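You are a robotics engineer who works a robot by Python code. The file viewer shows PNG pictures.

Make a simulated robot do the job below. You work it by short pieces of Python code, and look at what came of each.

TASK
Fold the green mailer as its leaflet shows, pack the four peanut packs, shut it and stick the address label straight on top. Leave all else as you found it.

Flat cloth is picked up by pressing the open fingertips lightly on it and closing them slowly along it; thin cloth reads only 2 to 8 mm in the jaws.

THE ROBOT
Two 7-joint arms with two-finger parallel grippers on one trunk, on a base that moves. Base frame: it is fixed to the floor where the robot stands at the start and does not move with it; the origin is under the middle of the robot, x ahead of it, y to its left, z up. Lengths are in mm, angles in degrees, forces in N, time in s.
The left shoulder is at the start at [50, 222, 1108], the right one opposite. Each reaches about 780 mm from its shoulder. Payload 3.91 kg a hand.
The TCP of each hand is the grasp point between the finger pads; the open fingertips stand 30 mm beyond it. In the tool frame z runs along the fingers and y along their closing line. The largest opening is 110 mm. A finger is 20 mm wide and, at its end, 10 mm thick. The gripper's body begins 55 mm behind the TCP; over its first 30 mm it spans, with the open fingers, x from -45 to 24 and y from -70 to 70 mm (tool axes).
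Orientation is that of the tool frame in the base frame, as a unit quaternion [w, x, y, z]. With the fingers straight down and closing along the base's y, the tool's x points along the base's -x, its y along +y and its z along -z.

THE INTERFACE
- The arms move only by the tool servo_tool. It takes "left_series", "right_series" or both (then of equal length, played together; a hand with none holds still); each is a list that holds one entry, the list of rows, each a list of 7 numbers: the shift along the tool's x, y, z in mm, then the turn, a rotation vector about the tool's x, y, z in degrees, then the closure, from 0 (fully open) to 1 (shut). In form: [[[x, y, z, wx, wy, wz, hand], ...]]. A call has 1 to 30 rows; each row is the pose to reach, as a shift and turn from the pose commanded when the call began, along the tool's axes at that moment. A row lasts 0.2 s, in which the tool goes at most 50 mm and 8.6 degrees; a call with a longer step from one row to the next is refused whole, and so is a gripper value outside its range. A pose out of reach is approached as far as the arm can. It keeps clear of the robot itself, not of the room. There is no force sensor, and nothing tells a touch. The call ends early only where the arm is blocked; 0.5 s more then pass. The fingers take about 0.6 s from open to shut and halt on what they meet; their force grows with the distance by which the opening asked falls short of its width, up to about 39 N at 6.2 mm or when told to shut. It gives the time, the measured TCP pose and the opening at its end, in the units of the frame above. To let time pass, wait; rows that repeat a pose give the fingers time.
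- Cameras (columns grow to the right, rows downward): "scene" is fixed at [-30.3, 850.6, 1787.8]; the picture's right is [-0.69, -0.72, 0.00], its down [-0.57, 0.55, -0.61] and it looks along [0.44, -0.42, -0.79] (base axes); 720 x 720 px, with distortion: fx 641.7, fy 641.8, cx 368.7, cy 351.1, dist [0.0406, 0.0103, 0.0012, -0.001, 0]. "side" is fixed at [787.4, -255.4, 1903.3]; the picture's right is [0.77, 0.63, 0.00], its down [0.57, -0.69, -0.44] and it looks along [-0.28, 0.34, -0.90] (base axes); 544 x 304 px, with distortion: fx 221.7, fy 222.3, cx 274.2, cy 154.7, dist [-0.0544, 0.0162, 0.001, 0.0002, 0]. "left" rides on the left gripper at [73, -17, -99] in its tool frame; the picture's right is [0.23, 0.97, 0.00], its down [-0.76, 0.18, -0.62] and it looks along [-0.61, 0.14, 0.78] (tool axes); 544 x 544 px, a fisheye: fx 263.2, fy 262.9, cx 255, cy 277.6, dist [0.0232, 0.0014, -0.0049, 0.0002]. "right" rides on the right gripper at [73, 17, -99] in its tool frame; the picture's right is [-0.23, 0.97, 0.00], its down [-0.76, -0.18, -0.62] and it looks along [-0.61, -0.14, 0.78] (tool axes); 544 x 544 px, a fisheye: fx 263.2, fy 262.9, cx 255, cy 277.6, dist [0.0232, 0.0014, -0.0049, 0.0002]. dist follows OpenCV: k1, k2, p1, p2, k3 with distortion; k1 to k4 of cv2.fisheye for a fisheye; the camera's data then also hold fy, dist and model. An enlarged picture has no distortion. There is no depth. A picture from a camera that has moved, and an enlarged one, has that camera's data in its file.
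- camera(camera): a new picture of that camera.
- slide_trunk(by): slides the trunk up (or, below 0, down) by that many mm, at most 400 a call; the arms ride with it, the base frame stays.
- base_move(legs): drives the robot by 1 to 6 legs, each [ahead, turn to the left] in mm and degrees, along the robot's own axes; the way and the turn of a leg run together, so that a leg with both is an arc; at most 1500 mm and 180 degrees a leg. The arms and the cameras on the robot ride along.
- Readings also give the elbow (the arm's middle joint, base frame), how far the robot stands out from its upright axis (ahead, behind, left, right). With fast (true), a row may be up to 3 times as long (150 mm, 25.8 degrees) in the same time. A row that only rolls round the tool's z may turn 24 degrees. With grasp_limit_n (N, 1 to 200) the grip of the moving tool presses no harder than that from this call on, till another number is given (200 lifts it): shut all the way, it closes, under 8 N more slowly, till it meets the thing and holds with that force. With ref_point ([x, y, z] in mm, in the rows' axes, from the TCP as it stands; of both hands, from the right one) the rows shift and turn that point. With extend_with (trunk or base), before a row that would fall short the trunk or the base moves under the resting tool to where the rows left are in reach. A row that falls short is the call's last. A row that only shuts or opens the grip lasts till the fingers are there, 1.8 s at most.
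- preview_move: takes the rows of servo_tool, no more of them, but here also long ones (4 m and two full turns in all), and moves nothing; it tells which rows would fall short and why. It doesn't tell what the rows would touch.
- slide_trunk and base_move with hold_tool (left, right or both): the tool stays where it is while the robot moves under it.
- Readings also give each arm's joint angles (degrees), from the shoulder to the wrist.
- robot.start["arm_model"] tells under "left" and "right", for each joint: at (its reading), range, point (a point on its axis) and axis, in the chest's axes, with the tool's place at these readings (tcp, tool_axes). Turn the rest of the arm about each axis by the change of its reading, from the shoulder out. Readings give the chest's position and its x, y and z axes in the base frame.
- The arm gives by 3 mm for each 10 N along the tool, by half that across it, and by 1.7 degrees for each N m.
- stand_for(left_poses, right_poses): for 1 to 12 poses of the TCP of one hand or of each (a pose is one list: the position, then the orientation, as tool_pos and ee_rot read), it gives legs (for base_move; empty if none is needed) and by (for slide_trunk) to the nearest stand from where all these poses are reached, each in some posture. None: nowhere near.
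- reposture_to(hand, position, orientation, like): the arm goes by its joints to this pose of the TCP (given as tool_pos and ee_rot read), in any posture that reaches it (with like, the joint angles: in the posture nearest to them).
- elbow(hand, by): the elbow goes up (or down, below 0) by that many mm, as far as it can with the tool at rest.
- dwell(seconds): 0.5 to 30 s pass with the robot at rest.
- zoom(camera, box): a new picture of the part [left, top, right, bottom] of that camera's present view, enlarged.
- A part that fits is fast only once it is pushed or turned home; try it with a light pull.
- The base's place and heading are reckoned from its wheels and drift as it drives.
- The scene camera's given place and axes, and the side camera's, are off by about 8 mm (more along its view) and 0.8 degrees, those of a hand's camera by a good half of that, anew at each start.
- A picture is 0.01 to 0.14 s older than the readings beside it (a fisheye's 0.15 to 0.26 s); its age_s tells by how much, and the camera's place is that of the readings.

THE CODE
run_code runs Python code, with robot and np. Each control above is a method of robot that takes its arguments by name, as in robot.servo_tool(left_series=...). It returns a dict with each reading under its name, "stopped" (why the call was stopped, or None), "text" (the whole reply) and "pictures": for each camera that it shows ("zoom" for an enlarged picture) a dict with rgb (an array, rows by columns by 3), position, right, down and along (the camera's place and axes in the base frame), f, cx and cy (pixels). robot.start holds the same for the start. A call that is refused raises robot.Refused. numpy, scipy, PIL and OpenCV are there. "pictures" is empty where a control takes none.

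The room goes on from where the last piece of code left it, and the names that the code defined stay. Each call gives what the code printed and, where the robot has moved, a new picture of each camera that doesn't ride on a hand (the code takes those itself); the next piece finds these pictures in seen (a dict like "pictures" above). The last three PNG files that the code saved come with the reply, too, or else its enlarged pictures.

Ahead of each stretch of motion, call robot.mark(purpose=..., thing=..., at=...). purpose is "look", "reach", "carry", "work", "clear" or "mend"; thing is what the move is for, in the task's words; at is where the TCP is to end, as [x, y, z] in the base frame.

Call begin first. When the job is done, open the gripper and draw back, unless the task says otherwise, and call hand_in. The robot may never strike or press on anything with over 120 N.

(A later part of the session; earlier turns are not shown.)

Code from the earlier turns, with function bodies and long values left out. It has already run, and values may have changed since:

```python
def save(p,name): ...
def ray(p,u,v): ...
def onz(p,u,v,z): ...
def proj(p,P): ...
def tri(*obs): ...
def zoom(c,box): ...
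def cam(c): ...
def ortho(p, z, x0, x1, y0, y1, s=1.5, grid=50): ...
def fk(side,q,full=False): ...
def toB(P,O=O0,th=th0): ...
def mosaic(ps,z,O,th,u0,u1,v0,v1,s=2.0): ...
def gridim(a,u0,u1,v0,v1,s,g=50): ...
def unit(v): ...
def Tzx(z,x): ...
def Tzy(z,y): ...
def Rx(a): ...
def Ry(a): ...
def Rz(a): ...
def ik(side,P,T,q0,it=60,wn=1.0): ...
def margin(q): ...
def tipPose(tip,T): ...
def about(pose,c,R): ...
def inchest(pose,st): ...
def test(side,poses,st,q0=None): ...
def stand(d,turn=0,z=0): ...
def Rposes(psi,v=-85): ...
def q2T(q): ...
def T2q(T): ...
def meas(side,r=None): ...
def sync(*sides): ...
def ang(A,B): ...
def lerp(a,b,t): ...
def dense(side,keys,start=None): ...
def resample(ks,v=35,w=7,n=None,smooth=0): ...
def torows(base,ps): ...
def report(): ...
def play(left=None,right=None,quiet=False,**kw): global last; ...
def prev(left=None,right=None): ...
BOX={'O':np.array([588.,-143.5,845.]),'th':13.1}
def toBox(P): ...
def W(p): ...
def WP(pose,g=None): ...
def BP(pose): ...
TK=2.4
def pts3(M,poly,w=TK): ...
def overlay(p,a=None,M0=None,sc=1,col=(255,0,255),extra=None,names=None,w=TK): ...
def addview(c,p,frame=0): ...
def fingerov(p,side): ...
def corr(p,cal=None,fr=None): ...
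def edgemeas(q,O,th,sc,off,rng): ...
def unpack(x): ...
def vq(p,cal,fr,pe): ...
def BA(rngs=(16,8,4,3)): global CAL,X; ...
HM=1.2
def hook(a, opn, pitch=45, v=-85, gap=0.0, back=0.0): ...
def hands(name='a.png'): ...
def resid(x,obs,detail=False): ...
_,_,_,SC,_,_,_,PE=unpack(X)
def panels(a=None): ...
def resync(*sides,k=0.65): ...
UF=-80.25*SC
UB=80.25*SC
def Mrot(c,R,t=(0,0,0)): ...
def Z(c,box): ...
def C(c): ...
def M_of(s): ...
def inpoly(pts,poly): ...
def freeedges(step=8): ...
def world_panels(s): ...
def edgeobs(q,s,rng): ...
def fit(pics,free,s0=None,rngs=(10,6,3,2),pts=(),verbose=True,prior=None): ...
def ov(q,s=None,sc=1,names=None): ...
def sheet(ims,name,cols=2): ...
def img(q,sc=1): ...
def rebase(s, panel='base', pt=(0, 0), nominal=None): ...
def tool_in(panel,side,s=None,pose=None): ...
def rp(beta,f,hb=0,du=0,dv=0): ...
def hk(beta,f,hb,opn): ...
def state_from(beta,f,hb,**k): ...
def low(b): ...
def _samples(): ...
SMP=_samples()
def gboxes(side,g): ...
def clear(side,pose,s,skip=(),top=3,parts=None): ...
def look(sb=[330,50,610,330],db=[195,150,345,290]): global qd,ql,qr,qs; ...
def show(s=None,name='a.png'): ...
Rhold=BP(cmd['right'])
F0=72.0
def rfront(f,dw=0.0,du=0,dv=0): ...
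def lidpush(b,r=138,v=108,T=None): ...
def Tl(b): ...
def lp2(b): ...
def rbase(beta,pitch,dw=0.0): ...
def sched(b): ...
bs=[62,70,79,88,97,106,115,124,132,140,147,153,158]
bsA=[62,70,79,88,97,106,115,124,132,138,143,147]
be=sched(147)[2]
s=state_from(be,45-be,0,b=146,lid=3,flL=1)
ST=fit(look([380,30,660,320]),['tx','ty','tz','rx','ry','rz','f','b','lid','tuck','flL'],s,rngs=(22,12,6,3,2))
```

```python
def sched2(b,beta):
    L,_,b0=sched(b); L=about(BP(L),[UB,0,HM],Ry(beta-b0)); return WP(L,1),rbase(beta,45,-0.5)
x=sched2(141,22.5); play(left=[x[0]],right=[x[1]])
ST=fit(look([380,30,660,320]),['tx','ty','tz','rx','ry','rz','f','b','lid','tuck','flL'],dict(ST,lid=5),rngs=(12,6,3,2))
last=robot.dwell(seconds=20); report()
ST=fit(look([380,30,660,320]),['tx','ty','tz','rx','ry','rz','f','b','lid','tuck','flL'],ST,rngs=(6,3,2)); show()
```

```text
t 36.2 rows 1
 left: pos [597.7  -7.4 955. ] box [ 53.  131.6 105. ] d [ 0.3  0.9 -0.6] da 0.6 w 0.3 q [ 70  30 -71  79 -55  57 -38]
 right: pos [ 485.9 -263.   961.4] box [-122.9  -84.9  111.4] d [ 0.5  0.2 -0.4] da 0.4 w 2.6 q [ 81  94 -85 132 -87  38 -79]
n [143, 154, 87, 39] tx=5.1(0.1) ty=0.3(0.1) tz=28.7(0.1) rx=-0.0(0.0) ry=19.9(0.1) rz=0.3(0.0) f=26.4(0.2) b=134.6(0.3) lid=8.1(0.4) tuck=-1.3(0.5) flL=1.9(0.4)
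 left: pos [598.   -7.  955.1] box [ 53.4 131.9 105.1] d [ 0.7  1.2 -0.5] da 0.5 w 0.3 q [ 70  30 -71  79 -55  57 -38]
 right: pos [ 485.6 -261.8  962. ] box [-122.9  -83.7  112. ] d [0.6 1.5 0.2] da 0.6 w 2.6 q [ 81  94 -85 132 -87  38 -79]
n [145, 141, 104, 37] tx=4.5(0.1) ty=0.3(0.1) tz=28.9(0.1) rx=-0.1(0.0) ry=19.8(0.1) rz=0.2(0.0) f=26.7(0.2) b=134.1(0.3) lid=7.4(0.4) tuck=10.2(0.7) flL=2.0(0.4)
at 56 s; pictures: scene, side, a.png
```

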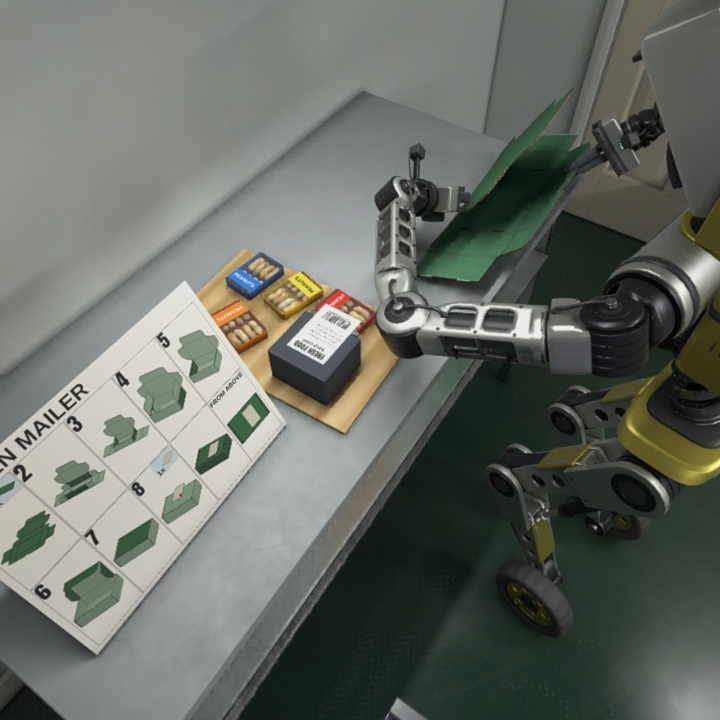

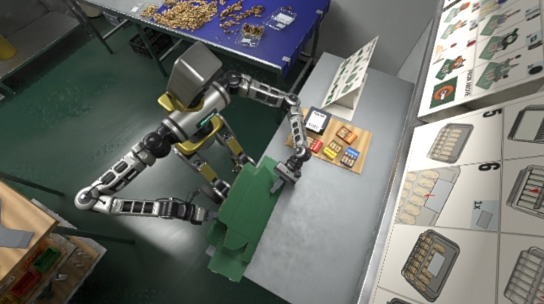

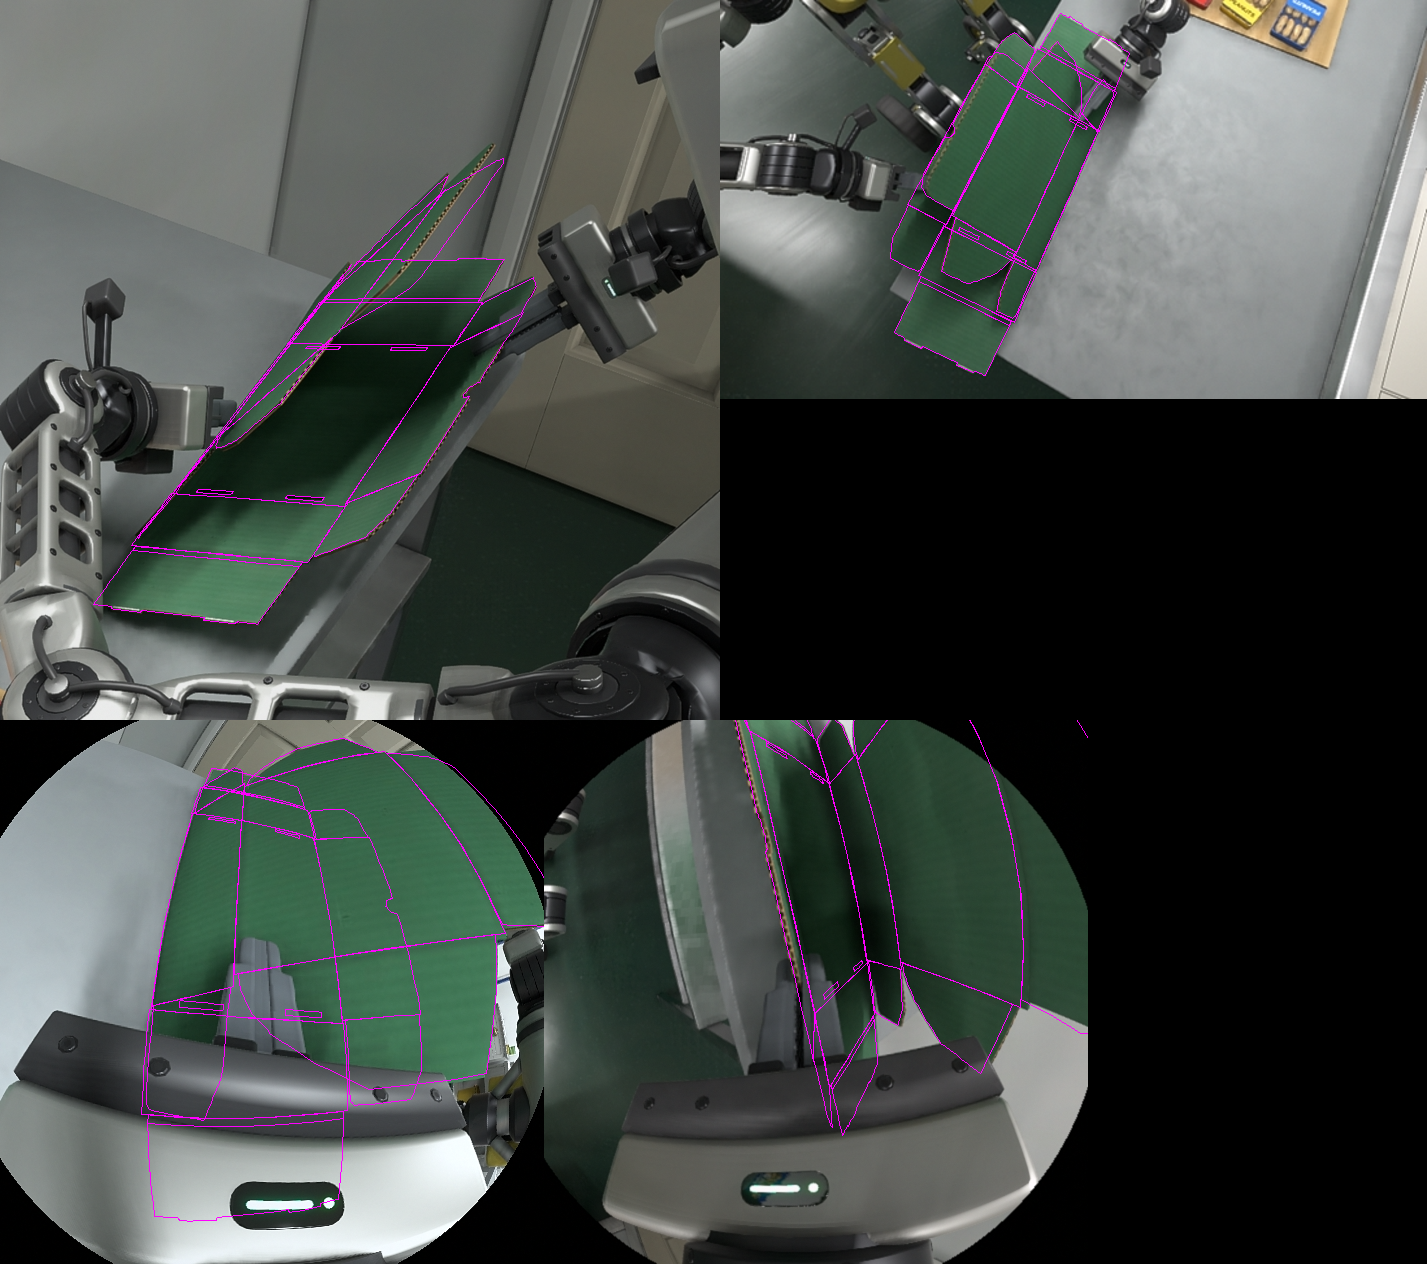

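```python
BE=16.0
def inbase(pose,beta=None): return about(pose,[UB,0,HM],Ry(BE if beta is None else beta))
bsB=[134,126,117,108,99,90,81,73,66,60]
Lr=[];Rr=[]
for b in bsB:
    beta=np.interp(b,[100,141],[BE,22.5]); Lr.append(sched2(b,beta)[0] if b>100 else WP(inbase(lidpush(b,r=np.interp(b,[75,135],[112,97]),v=np.interp(b,[60,100],[135,114]),T=Tzx([-.15,-.95,-np.interp(b,[60,100],[.33,.22])],[0,0,1]))),1))
    Rr.append(rbase(beta,np.interp(b,[60,120],[78,45]),-0.5))
for b,L,R_ in zip(bsB,Lr,Rr):
    beta=np.interp(b,[100,141],[BE,22.5]); s=state_from(beta,np.interp(b,[60,120],[78,45])-beta,0,b=b-1,lid=4,flL=1,tuck=0)
    print(b,clear('left',L,s,skip=('lid',),top=2),clear('right',R_,s,skip=('front','feR'),top=1), toBox(L[0]+30*L[1][:,2]))
r=prev(left=Lr,right=Rr)
```

```text
134 [(-1.0, 'tip+', 'flL'), (4.2, 'fin+', 'flL')] [(42.2, 'tip+', 'base')] [ 53.4 107.3  96.1]
126 [(-0.1, 'tip+', 'flL'), (2.6, 'fin+', 'flL')] [(42.2, 'tip+', 'base')] [ 63.4 109.5 103.3]
117 [(-0.1, 'tip+', 'flL'), (1.8, 'fin+', 'flL')] [(42.1, 'tip+', 'base')] [ 75.9 112.  109.9]
108 [(-0.4, 'fin+', 'flL'), (0.3, 'tip+', 'flL')] [(42.1, 'tip+', 'base')] [ 89.5 114.  115. ]
99 [(-1.9, 'fin+', 'flL'), (-1.0, 'tip+', 'flL')] [(42.1, 'tip+', 'base')] [102.9 114.5 105.1]
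90 [(-2.3, 'fin+', 'flL'), (-0.5, 'tip+', 'flL')] [(42.1, 'tip+', 'base')] [118.8 119.3 102.5]
81 [(-2.3, 'fin+', 'flL'), (-0.1, 'tip+', 'flL')] [(42.1, 'tip+', 'base')] [136.4 124.   96.5]
73 [(-2.9, 'fin+', 'flL'), (-0.1, 'tip+', 'flL')] [(42.0, 'tip+', 'base')] [150.8 128.2  88.4]
66 [(-3.6, 'fin+', 'flL'), (0.0, 'tip+', 'flL')] [(42.0, 'tip+', 'base')] [161.4 131.9  78.6]
60 [(-4.4, 'fin+', 'flL'), (-0.4, 'tip+', 'flL')] [(42.0, 'tip+', 'base')] [169.3 135.   69.3]
10 rows: every row is in reach
at 56 s; pictures: scene, side
```

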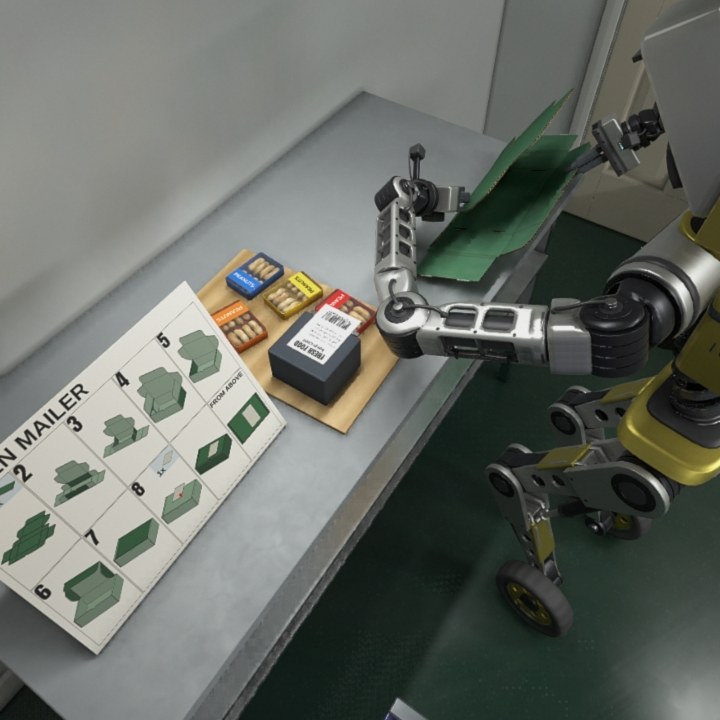

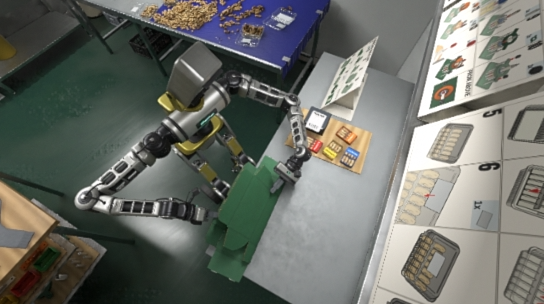

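```python
T45=Tzx([0,-.707,-.707],[-1,0,0])
Ta=BP(Lr[3])[1]
def blendT(A,B,t): return lerp((np.zeros(3),A,0),(np.zeros(3),B,0),t)[1]
Tm=Tzx([-.15,-.9,-.42],[-.75,0,.66])
L2=list(Lr[:4])
for i,b in enumerate(bsB[4:]):
    T=blendT(Ta,Tm,(i+1)/6); Tb_=Ry(-BE)@T
    L2.append(WP(inbase(lidpush(b,r=np.interp(b,[75,135],[110,97]),v=np.interp(b,[60,100],[138,114]),T=Tb_)),1))
tail=resample(dense('left',[WP(tipPose([168,192,64],blendT(Tm,T45,.35)),1),WP(tipPose([150,218,48],blendT(Tm,T45,.75)),1),WP(tipPose([133,218,32],T45),1)],start=L2[-1]),v=25,w=7.5,smooth=1)
L2+=tail
for i,L in enumerate(L2):
    b=bsB[min(i,9)]; beta=np.interp(b,[100,141],[BE,22.5]); s=state_from(beta,np.interp(b,[60,120],[78,45])-beta,0,b=b-1,lid=4,flL=1,tuck=0)
    print(b,clear('left',L,s,top=3),toBox(L[0]+30*L[1][:,2]),round(ang(L[1],L2[i-1][1]),1))
r=prev(left=L2,right=Rr)
```

```text
134 [(-1.0, 'tip+', 'flL'), (-0.7, 'tip+', 'lid'), (4.2, 'fin+', 'flL')] [ 53.4 107.3  96.1] 105.2
126 [(-0.1, 'tip+', 'flL'), (0.6, 'tip+', 'lid'), (2.6, 'fin+', 'flL')] [ 63.4 109.5 103.3] 3.8
117 [(-0.1, 'tip+', 'flL'), (1.8, 'fin+', 'flL'), (2.2, 'tip+', 'lid')] [ 75.9 112.  109.9] 4.3
108 [(-0.4, 'fin+', 'flL'), (0.3, 'tip+', 'flL'), (3.1, 'tip+', 'lid')] [ 89.5 114.  115. ] 4.2
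99 [(-1.1, 'fin+', 'flL'), (-0.5, 'tip+', 'flL'), (0.3, 'tip+', 'lid')] [102.2 114.6 104. ] 10.9
90 [(-1.4, 'fin+', 'flL'), (-0.0, 'tip+', 'flL'), (5.9, 'tip+', 'lid')] [121.1 120.  100.3] 10.9
81 [(-1.8, 'fin+', 'flL'), (-0.4, 'tip+', 'flL'), (7.0, 'tip-', 'flL')] [137.8 125.4  93.9] 10.9
73 [(-2.9, 'fin+', 'flL'), (-0.7, 'tip+', 'flL'), (4.4, 'tip-', 'flL')] [150.4 130.2  86.2] 10.9
66 [(-3.1, 'fin+', 'flL'), (-1.7, 'tip+', 'flL'), (-1.6, 'fin-', 'flL')] [158.9 134.4  78.1] 10.9
60 [(-7.4, 'fin-', 'flL'), (-4.2, 'fin+', 'flL'), (-3.0, 'tip-', 'flL')] [165.6 138.   70.3] 10.9
60 [(0.1, 'tip-', 'flL'), (0.8, 'fin-', 'flL'), (5.3, 'tip+', 'flL')] [166.6 162.4  67.4] 6.6
60 [(15.7, 'tip-', 'flL'), (20.7, 'fin-', 'flL'), (24.9, 'tip+', 'flL')] [166.1 184.6  63.8] 6.8
60 [(31.5, 'tip+', 'beL'), (33.6, 'tip-', 'flL'), (34.8, 'tip-', 'beL')] [161.6 201.1  58.3] 7.1
60 [(29.5, 'tip+', 'beL'), (29.8, 'tip-', 'beL'), (41.8, 'tip+', 'table')] [153.9 211.9  51.4] 7.1
60 [(22.9, 'tip-', 'beL'), (25.3, 'tip+', 'beL'), (34.4, 'tip+', 'table')] [144.5 218.   42.8] 7.1
60 [(14.8, 'tip-', 'beL'), (22.8, 'tip+', 'beL'), (24.9, 'tip+', 'table')] [133. 218.  32.] 7.1
16 rows: every row is in reach
at 56 s; pictures: scene, side
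```

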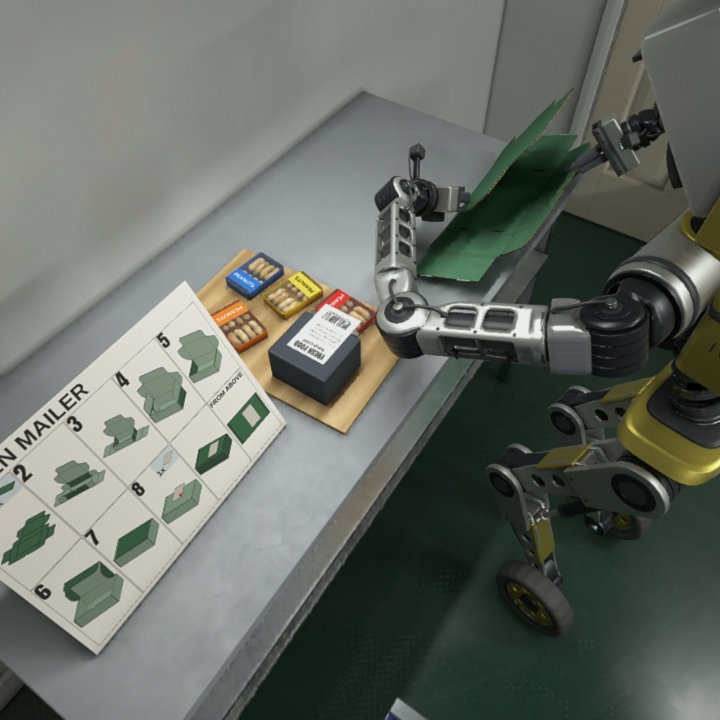

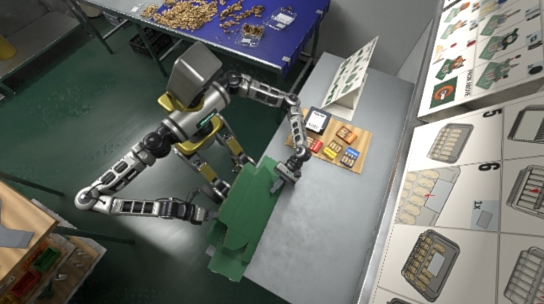

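```python
def both(L,R,v=30,w=7.5):
    n=max(len(L),len(R)); L=list(L)+[L[-1]]*(n-len(L)); R=list(R)+[R[-1]]*(n-len(R))
    L=dense('left',L); R=dense('right',R)
    st=lambda a,b:max(np.linalg.norm(b[0]-a[0])/v,ang(a[1],b[1])/w,abs(b[2]-a[2])/0.35)
    c=np.array([max(st(L[i],L[i+1]),st(R[i],R[i+1]),1e-6) for i in range(n)]); s=np.r_[0,np.cumsum(c)]; m=int(np.ceil(s[-1]-1e-3)); oL=[];oR=[]
    for j in range(1,m+1):
        t=s[-1]*j/m; i=max(0,min(np.searchsorted(s,t)-1,n-1)); f=min(1,(t-s[i])/c[i]); oL.append(lerp(L[i],L[i+1],f)); oR.append(lerp(R[i],R[i+1],f))
    return dict(left=oL,right=oR)
robot.mark(purpose='reach',thing='green mailer: left back ear',at=L2[-1][0].tolist())
play(**both(L2,Rr,v=22))
s=state_from(BE,62,0,b=61,lid=4,flL=1,tuck=0)
ST=fit(look([320,30,620,320]),['tx','ty','tz','rx','ry','rz','f','b','lid','tuck','flL'],s,rngs=(30,18,10,6,3,2)); show()
```

```text
t 60.0 rows 17
 left: pos [647.  117.6 903. ] box [133.8 238.9  53. ] d [ 0.8 -0.3 -0.2] da 0.6 w 0.3 q [  65   39  -63   79  -80   62 -137]
 right: pos [ 515.9 -255.1  966.8] box [-91.9 -85.3 116.8] d [ 1.  -0.2 -0.5] da 0.3 w 2.6 q [ 90  70 -84 110 -74  77 -69]
n [190, 215, 99, 52] tx=2.0(0.1) ty=-1.0(0.1) tz=21.9(0.1) rx=0.2(0.0) ry=15.6(0.1) rz=0.1(0.0) f=62.6(0.2) b=63.7(0.3) lid=0.8(0.4) tuck=0.1(0.4) flL=1.1(0.3)
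at 60 s; pictures: scene, side, a.png
```

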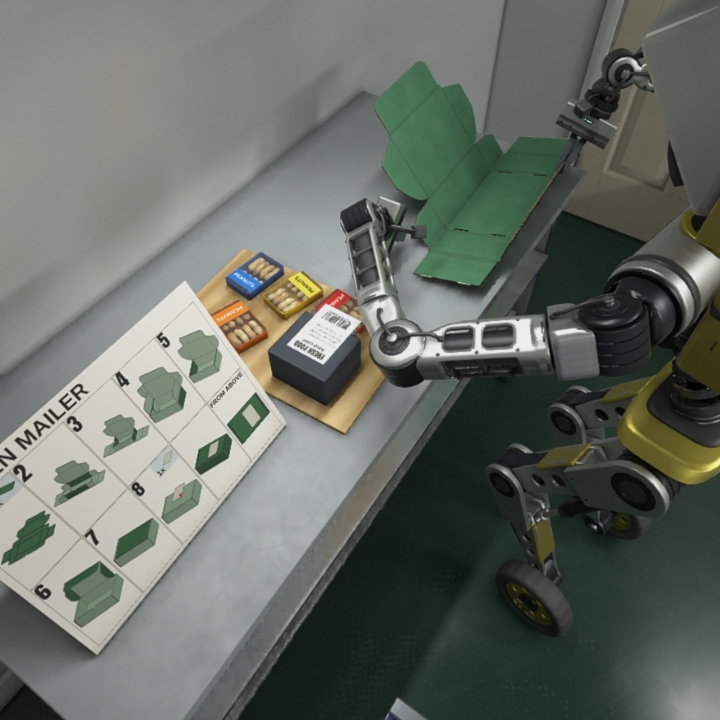

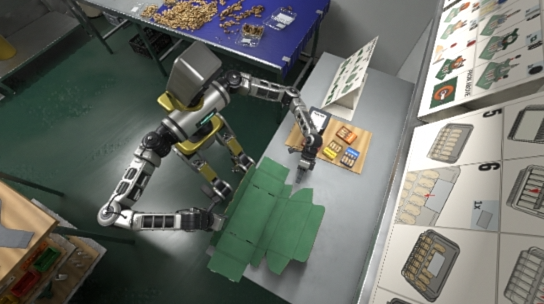

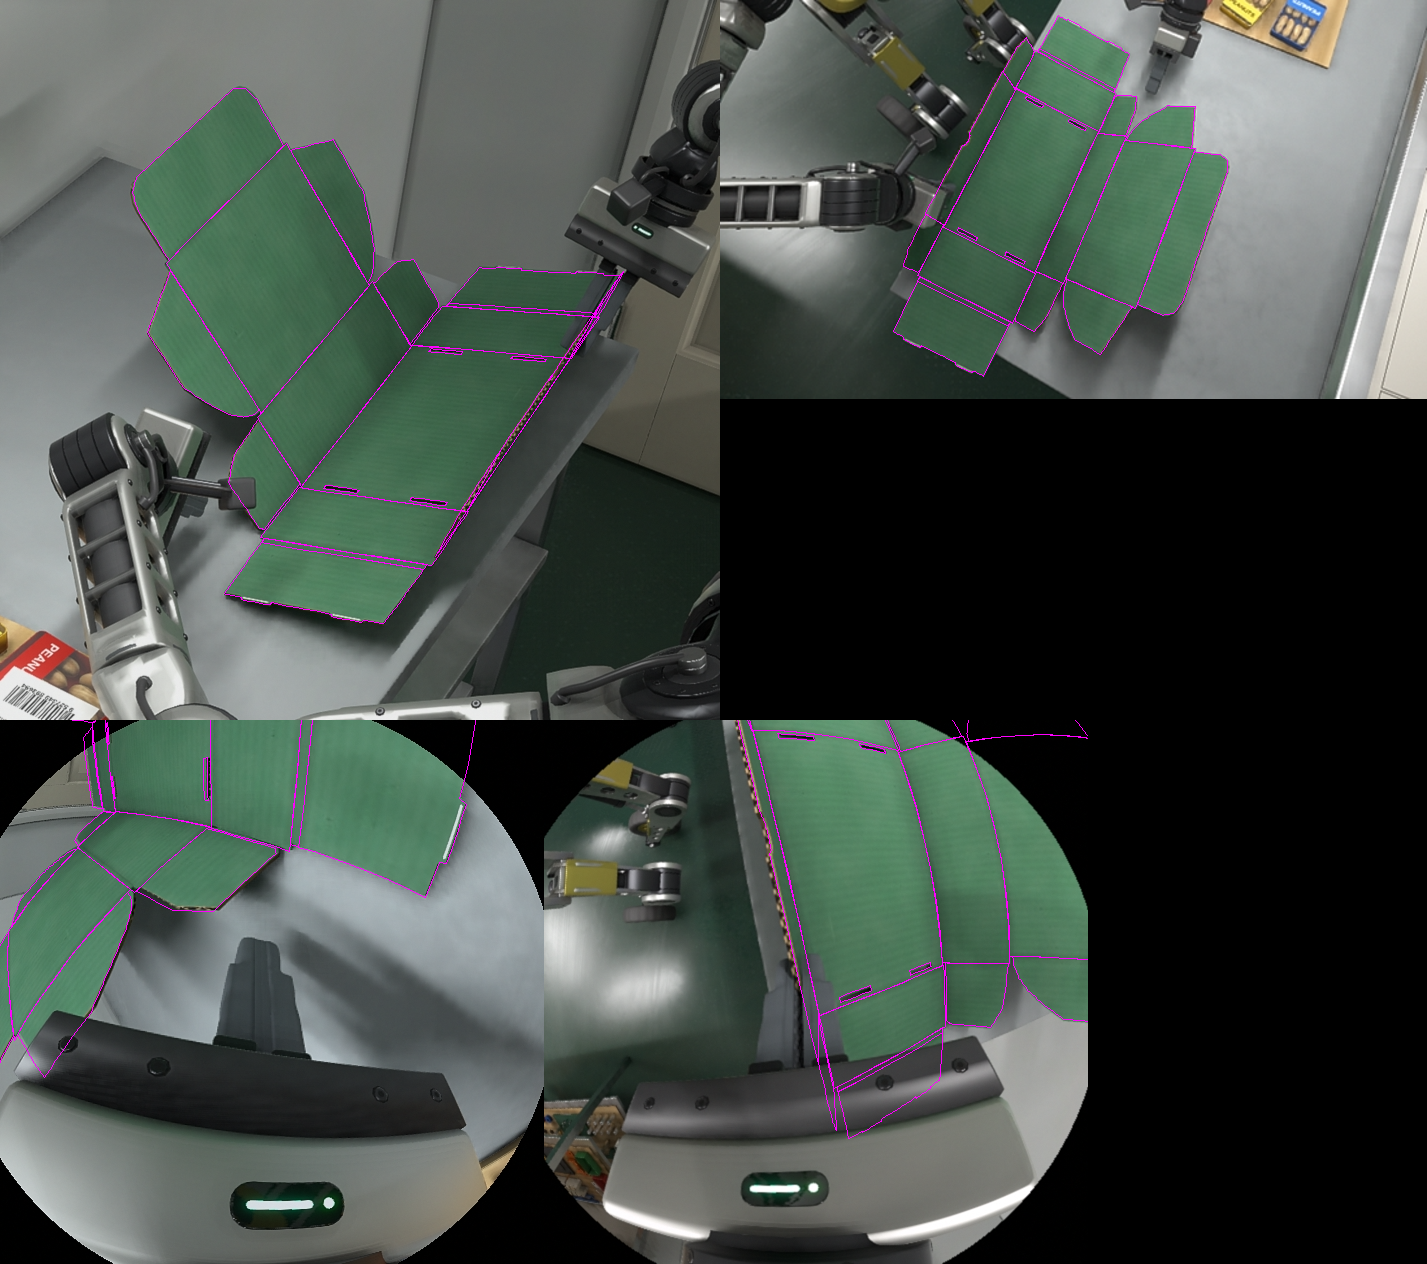

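```python
resync('left')
def pclear(side,pose,s,names,parts=('tip','fin','blk')):
    return clear(side,pose,s,skip=[n for n in SMP if n not in names],top=9,parts=parts)
def push(side,name,s,xy,T,g=1.0,face=-1,gap=0.0,finger=0,sink=1.0):
    # T in world; the fingertip touches the panel's outer (face=-1) or inner face at xy
    M=world_panels(s)[name][0]; n=face*M[:3,2]; c=(M@np.array([xy[0],xy[1],0 if face<0 else TK,1]))[:3]
    yo=finger*(110*(1-g)/2+5) if finger else 0
    P=c+n*45-30*T[:,2]-yo*T[:,1]
    parts=('tip','fin','blk') if not finger else tuple(k+('+' if finger>0 else '-') for k in ('tip','fin','blk'))
    for _ in range(12):
        d=[x[0] for x in pclear(side,(P,T,g),s,[name],parts) if x[2]!='table'][0]
        if d<0.15: break
        P=P-n*min(d,(P+30*T[:,2]+yo*T[:,1]-c)@n+25)
    return (P+n*(gap-sink),T,g)
RW=lambda T:Rz(BOX['th'])@T
T45w=RW(T45); b0=ST['b']
es=[0,12,25,40,55,70,85,100,112,122,130]
LE=[];SS=[]
for e in es:
    s=dict(ST,beL=e,b=b0+8*np.cos(np.radians(e))*min(1,e/20)); SS.append(s)
    LE.append(push('left','beL',s,(UB+42,121.7*SC+np.interp(e,[0,60],[58,52])),T45w))
for e,L,s in zip(es,LE,SS): print(e,toBox(L[0]+30*L[1][:,2]),clear('left',L,s,top=3,skip=('beL',)),pclear('left',L,s,['beL'])[:1])
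sF=dict(ST,beL=62)
fs=[0,12,25,40,55,70,85,100,112,120,126]; LF=[]
for e in fs:
    s=dict(sF,feL=e); L=push('left','feL',s,(UF-40,121.7*SC+np.interp(e,[0,60],[58,52])),T45w); LF.append(L)
    print(e,toBox(L[0]+30*L[1][:,2]),clear('left',L,s,top=3,skip=('feL',)),pclear('left',L,s,['feL'])[:1])
r=prev(left=LE+LF)
```

```text
0 [129.2 177.5  13.4] [(6.3, 'tip+', 'table'), (13.4, 'tip-', 'table'), (13.5, 'body', 'flL')] [(-0.7, 'fin-', 'beL')]
12 [113.5 180.   28.5] [(20.6, 'body', 'flL'), (21.4, 'tip+', 'table'), (28.5, 'tip-', 'table')] [(-0.9, 'fin-', 'beL')]
25 [ 97.9 178.   40. ] [(29.3, 'body', 'flL'), (31.0, 'tip+', 'wL'), (32.9, 'tip+', 'table')] [(-0.8, 'fin-', 'beL')]
40 [ 84.9 170.8  49.5] [(36.7, 'tip+', 'wL'), (41.9, 'tip+', 'sL'), (42.4, 'body', 'flL')] [(-0.9, 'fin-', 'beL')]
55 [ 75.6 159.6  57.3] [(41.7, 'tip+', 'wL'), (45.1, 'tip-', 'back'), (47.4, 'tip-', 'flL')] [(-0.8, 'tip-', 'beL')]
70 [ 70.1 146.8  63.3] [(45.3, 'tip-', 'back'), (45.4, 'tip+', 'back'), (46.0, 'tip+', 'wL')] [(-0.7, 'tip-', 'beL')]
85 [ 67.9 131.7  67.3] [(42.3, 'tip+', 'back'), (44.1, 'tip-', 'back'), (49.3, 'tip+', 'wL')] [(-0.7, 'tip-', 'beL')]
100 [ 69.4 116.6  68.5] [(39.2, 'tip+', 'back'), (43.9, 'tip-', 'back'), (50.8, 'tip+', 'base')] [(-0.7, 'tip-', 'beL')]
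112 [ 72.4 106.1  67.6] [(37.5, 'tip+', 'back'), (42.5, 'tip-', 'back'), (47.4, 'fin+', 'back')] [(-0.4, 'tip-', 'beL')]
122 [76.4 96.6 65. ] [(33.9, 'tip+', 'back'), (39.0, 'tip-', 'back'), (42.2, 'fin+', 'back')] [(-0.9, 'tip-', 'beL')]
130 [79.6 90.6 62.6] [(30.6, 'tip+', 'back'), (35.8, 'tip-', 'back'), (38.8, 'fin+', 'back')] [(-0.2, 'tip-', 'beL')]
0 [-97.4 177.2  80.8] [(29.9, 'tip+', 'wL'), (35.6, 'tip+', 'sL'), (36.6, 'tip-', 'wL')] [(-0.8, 'fin-', 'feL')]
12 [-83.5 177.5  83.7] [(30.5, 'tip+', 'wL'), (34.5, 'tip+', 'sL'), (37.4, 'tip+', 'iL')] [(-0.6, 'fin-', 'feL')]
25 [-70.8 174.8  86.4] [(33.1, 'tip+', 'wL'), (37.9, 'tip+', 'sL'), (40.2, 'tip-', 'wL')] [(-0.8, 'tip-', 'feL')]
40 [-58.4 169.1  88.9] [(36.4, 'tip+', 'wL'), (42.9, 'tip+', 'sL'), (43.3, 'tip-', 'wL')] [(-0.8, 'tip-', 'feL')]
55 [-46.9 158.8  91.3] [(41.6, 'tip+', 'wL'), (41.8, 'tip-', 'front'), (46.5, 'tip+', 'front')] [(-0.7, 'tip-', 'feL')]
70 [-38.1 146.8  93.1] [(41.1, 'tip-', 'front'), (43.8, 'tip+', 'front'), (45.7, 'tip+', 'wL')] [(-0.8, 'tip-', 'feL')]
85 [-32.4 131.7  94.3] [(41.8, 'tip-', 'front'), (42.0, 'tip+', 'front'), (48.4, 'tip+', 'wL')] [(-1.0, 'tip-', 'feL')]
100 [-30.9 118.   94.6] [(40.6, 'tip+', 'front'), (41.6, 'tip-', 'front'), (46.8, 'fin-', 'front')] [(-0.3, 'tip-', 'feL')]
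112 [-31.8 108.4  94.4] [(39.3, 'tip+', 'front'), (40.8, 'tip-', 'front'), (44.0, 'fin+', 'front')] [(-0.6, 'tip-', 'feL')]
120 [-33.2 102.3  94. ] [(37.8, 'tip+', 'front'), (39.3, 'tip-', 'front'), (41.3, 'fin+', 'front')] [(-0.6, 'tip-', 'feL')]
126 [-35.6  96.5  93.5] [(35.4, 'tip+', 'front'), (36.9, 'tip-', 'front'), (37.9, 'fin+', 'front')] [(-0.5, 'tip-', 'feL')]
22 rows: every row is in reach
at 60 s; pictures: scene, side
```

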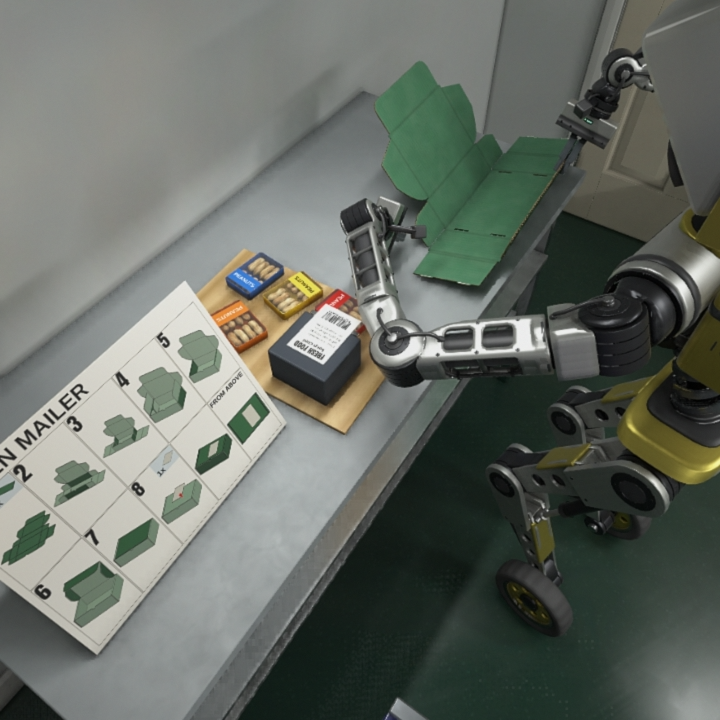

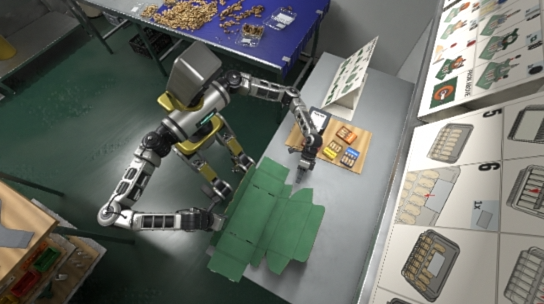

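```python
LE=[]
for e,s in zip(es,SS):
    L=push('left','beL',s,(UB+np.interp(e,[0,70],[34,39]),121.7*SC+np.interp(e,[0,60],[58,52])),T45w)
    dz=max(0,11-toBox(L[0]+30*L[1][:,2])[2]); LE.append((L[0]+[0,0,dz],L[1],1))
path=resample(dense('left',[WP(tipPose([131,196,13],T45),1)]+LE),v=17)
print([toBox(p[0]+30*p[1][:,2]).round().tolist() for p in path])
robot.mark(purpose='work',thing='green mailer: turn in the left back ear',at=LE[-1][0].tolist())
play(left=path)
s=dict(ST,beL=125,b=58)
ST=fit(look([320,30,620,320]),['tx','ty','tz','rx','ry','rz','f','b','lid','beL'],s,rngs=(25,15,10,6,3,2)); show()
```

```text
[[132.0, 205.0, 21.0], [130.0, 192.0, 13.0], [126.0, 178.0, 12.0], [112.0, 180.0, 21.0], [99.0, 179.0, 31.0], [87.0, 174.0, 41.0], [77.0, 165.0, 50.0], [70.0, 152.0, 58.0], [67.0, 137.0, 64.0], [67.0, 121.0, 66.0], [71.0, 105.0, 65.0], [77.0, 91.0, 61.0]]
t 62.7 rows 12
 left: pos [627.  -20.1 931.1] box [ 77.8 111.6  81.1] d [ 0.5 -0.4 -0.8] da 0.5 w 0.3 q [  71   24  -69   83  -92   58 -114]
 right: pos [ 516.  -255.5  966.8] box [-91.9 -85.7 116.8] d [ 1.  -0.6 -0.5] da 0.6 w 2.6 q [ 90  70 -84 110 -74  76 -69]
n [168, 195, 109, 73] tx=3.0(0.1) ty=-2.4(0.1) tz=22.2(0.1) rx=-0.1(0.0) ry=15.6(0.1) rz=-0.6(0.0) f=62.3(0.2) b=63.5(0.3) lid=-0.2(0.3) beL=130.1(0.2)
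at 63 s; pictures: scene, side, a.png
```

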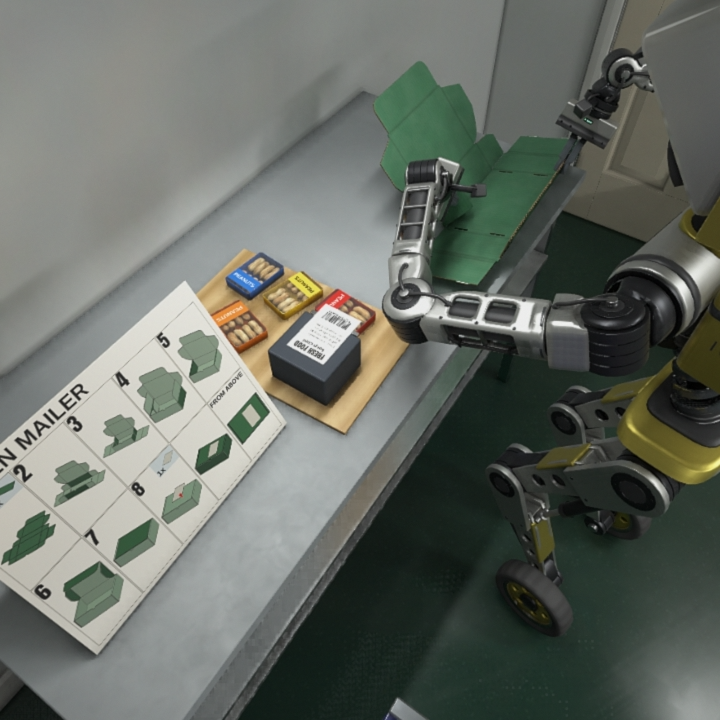

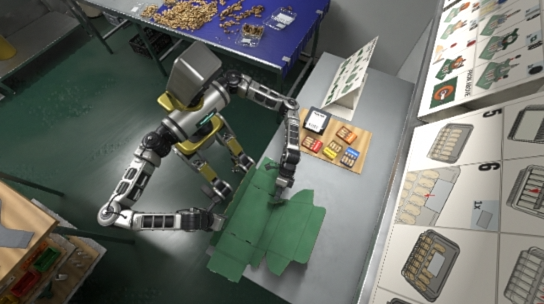

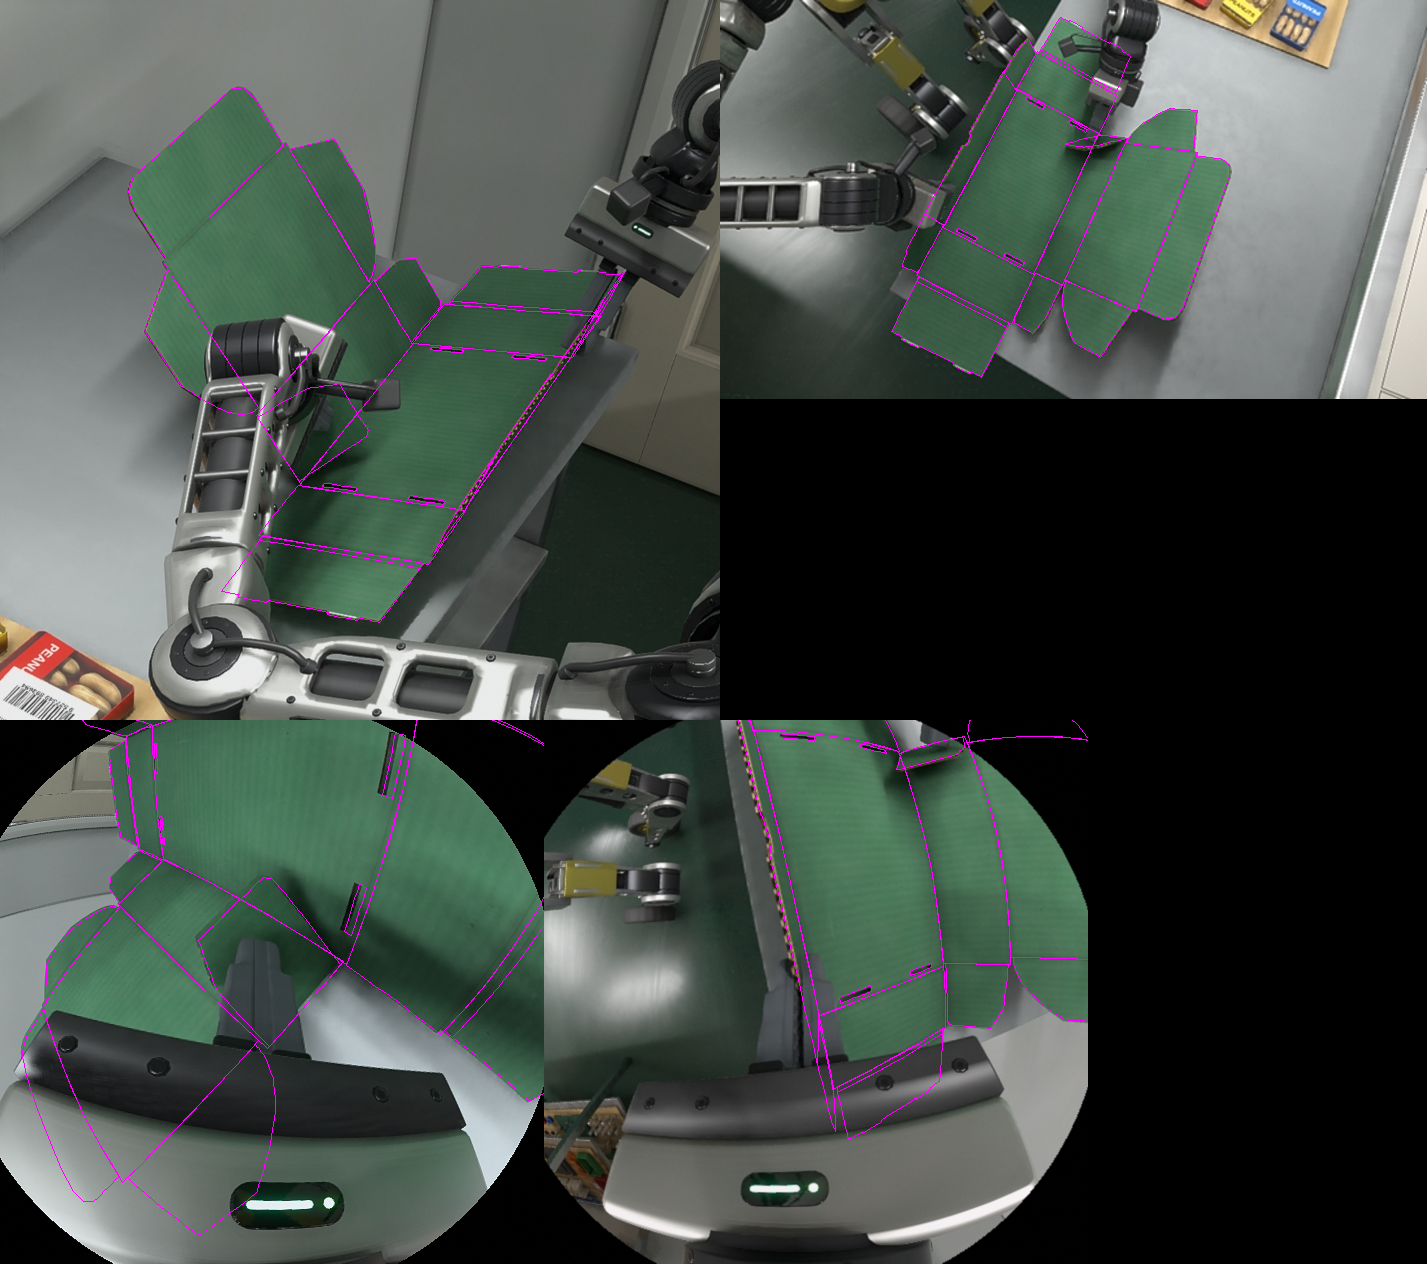

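```python
ST['beL']=62
LF=[push('left','feL',dict(ST,feL=e),(UF-39,121.7*SC+np.interp(e,[0,60],[58,52])),T45w) for e in fs]
keys=[LE[8],LE[6],LE[4],WP(tipPose([40,190,68],T45),1),WP(tipPose([-60,222,78],T45),1),WP(tipPose([-112,218,80],T45),1),WP(tipPose([-108,182,80],T45),1)]
p1=resample(dense('left',keys),v=30,smooth=1); p2=resample(dense('left',LF,start=p1[-1]),v=17)
for p in p1[3:]: print(toBox(p[0]+30*p[1][:,2]),clear('left',p,ST,top=2))
robot.mark(purpose='work',thing='green mailer: turn in the left front ear',at=LF[-1][0].tolist())
r=prev(left=p1+p2)
```

```text
[ 44.  184.4  65.3] [(23.6, 'tip-', 'beL'), (30.6, 'tip+', 'beL')]
[ 19.4 195.9  69.7] [(38.1, 'tip+', 'iL'), (38.1, 'tip+', 'sL')]
[ -6.5 204.9  72.6] [(34.0, 'tip+', 'iL'), (35.0, 'tip+', 'sL')]
[-32.6 213.2  75.3] [(29.6, 'tip+', 'iL'), (33.7, 'tip+', 'sL')]
[-59.5 218.5  77.4] [(19.4, 'tip-', 'feL'), (25.3, 'tip+', 'feL')]
[-86.7 219.9  79. ] [(18.2, 'tip-', 'feL'), (25.3, 'tip+', 'feL')]
[-110.7  209.2   80. ] [(20.4, 'tip-', 'feL'), (25.3, 'tip+', 'feL')]
[-108.  182.   80.] [(12.7, 'fin-', 'feL'), (13.0, 'tip-', 'feL')]
20 rows: every row is in reach
at 63 s; pictures: scene, side
```

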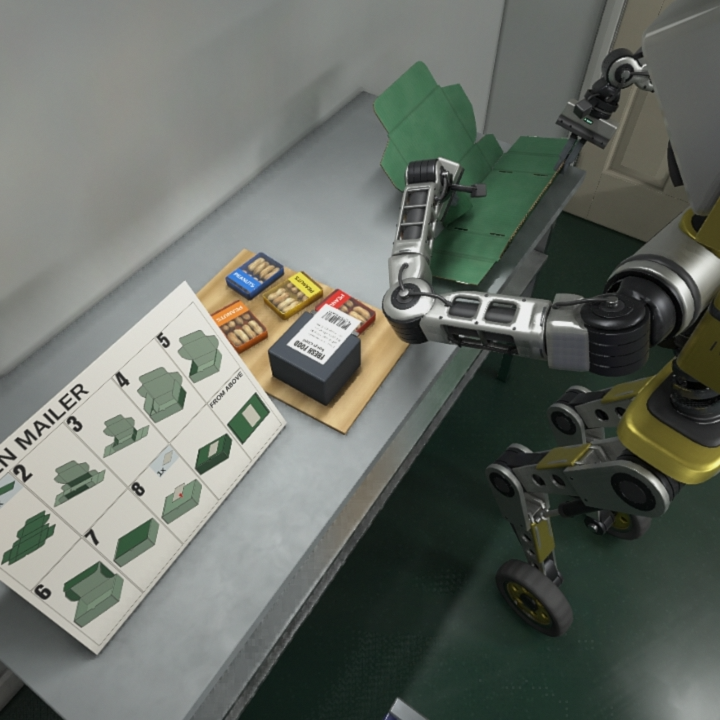

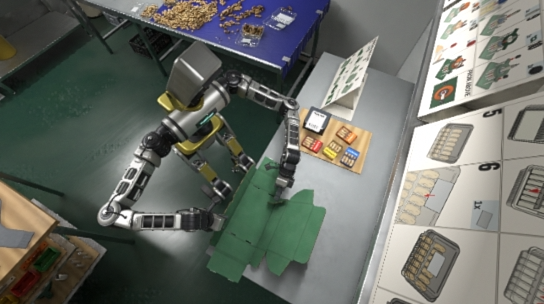

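```python
a=C('scene'); b=C('side')
for n,o in (('near right foot',((a,287,428),(b,321,108))),('top right',((a,186,281),(b,353,103))),('near left foot',((a,97,654),(b,343,60)))):
    Xp,e=tri(*o); print(n,Xp,toBox(Xp),e)
print(toBox(onz(a,287,428,852)),toBox(onz(a,97,654,852)))
play(left=p1+p2)
s=dict(ST,feL=126)
ST=fit(look([320,30,620,320]),['tx','ty','tz','rx','ry','rz','f','b','lid','beL','feL'],s,rngs=(20,12,6,3,2)); show()
```

```text
near right foot [475.6 560.4 855.1] [ 86.7 711.4   5. ] [6.3, 6.3]
top right [ 655.3  556.1 1056.7] [258.8 659.3 206.6] [21.6, 21.6]
near left foot [370.  960.2 883.8] [  91.6 1124.9   33.8] [10.5, 10.5]
[ 81.7 708.4   2. ] [  95.1 1121.     2. ]
t 67.1 rows 20
 left: pos [519.1 -46.6 962.2] box [-33.2 114.8 112.2] d [ 0.7 -1.8 -1.8] da 0.7 w 0.3 q [  72   29  -71  110 -104   60  -88]
 right: pos [ 515.2 -255.9  967. ] box [-92.8 -85.9 117. ] d [ 0.1 -0.7 -0.3] da 0.5 w 2.6 q [ 90  70 -84 110 -74  77 -69]
n [142, 189, 93, 45] tx=2.7(0.1) ty=-2.7(0.1) tz=22.7(0.2) rx=0.0(0.0) ry=15.9(0.1) rz=-0.6(0.0) f=62.7(0.2) b=60.9(0.3) lid=0.4(0.4) beL=66.9(0.9) feL=127.7(0.7)
at 67 s; pictures: scene, side, a.png
```

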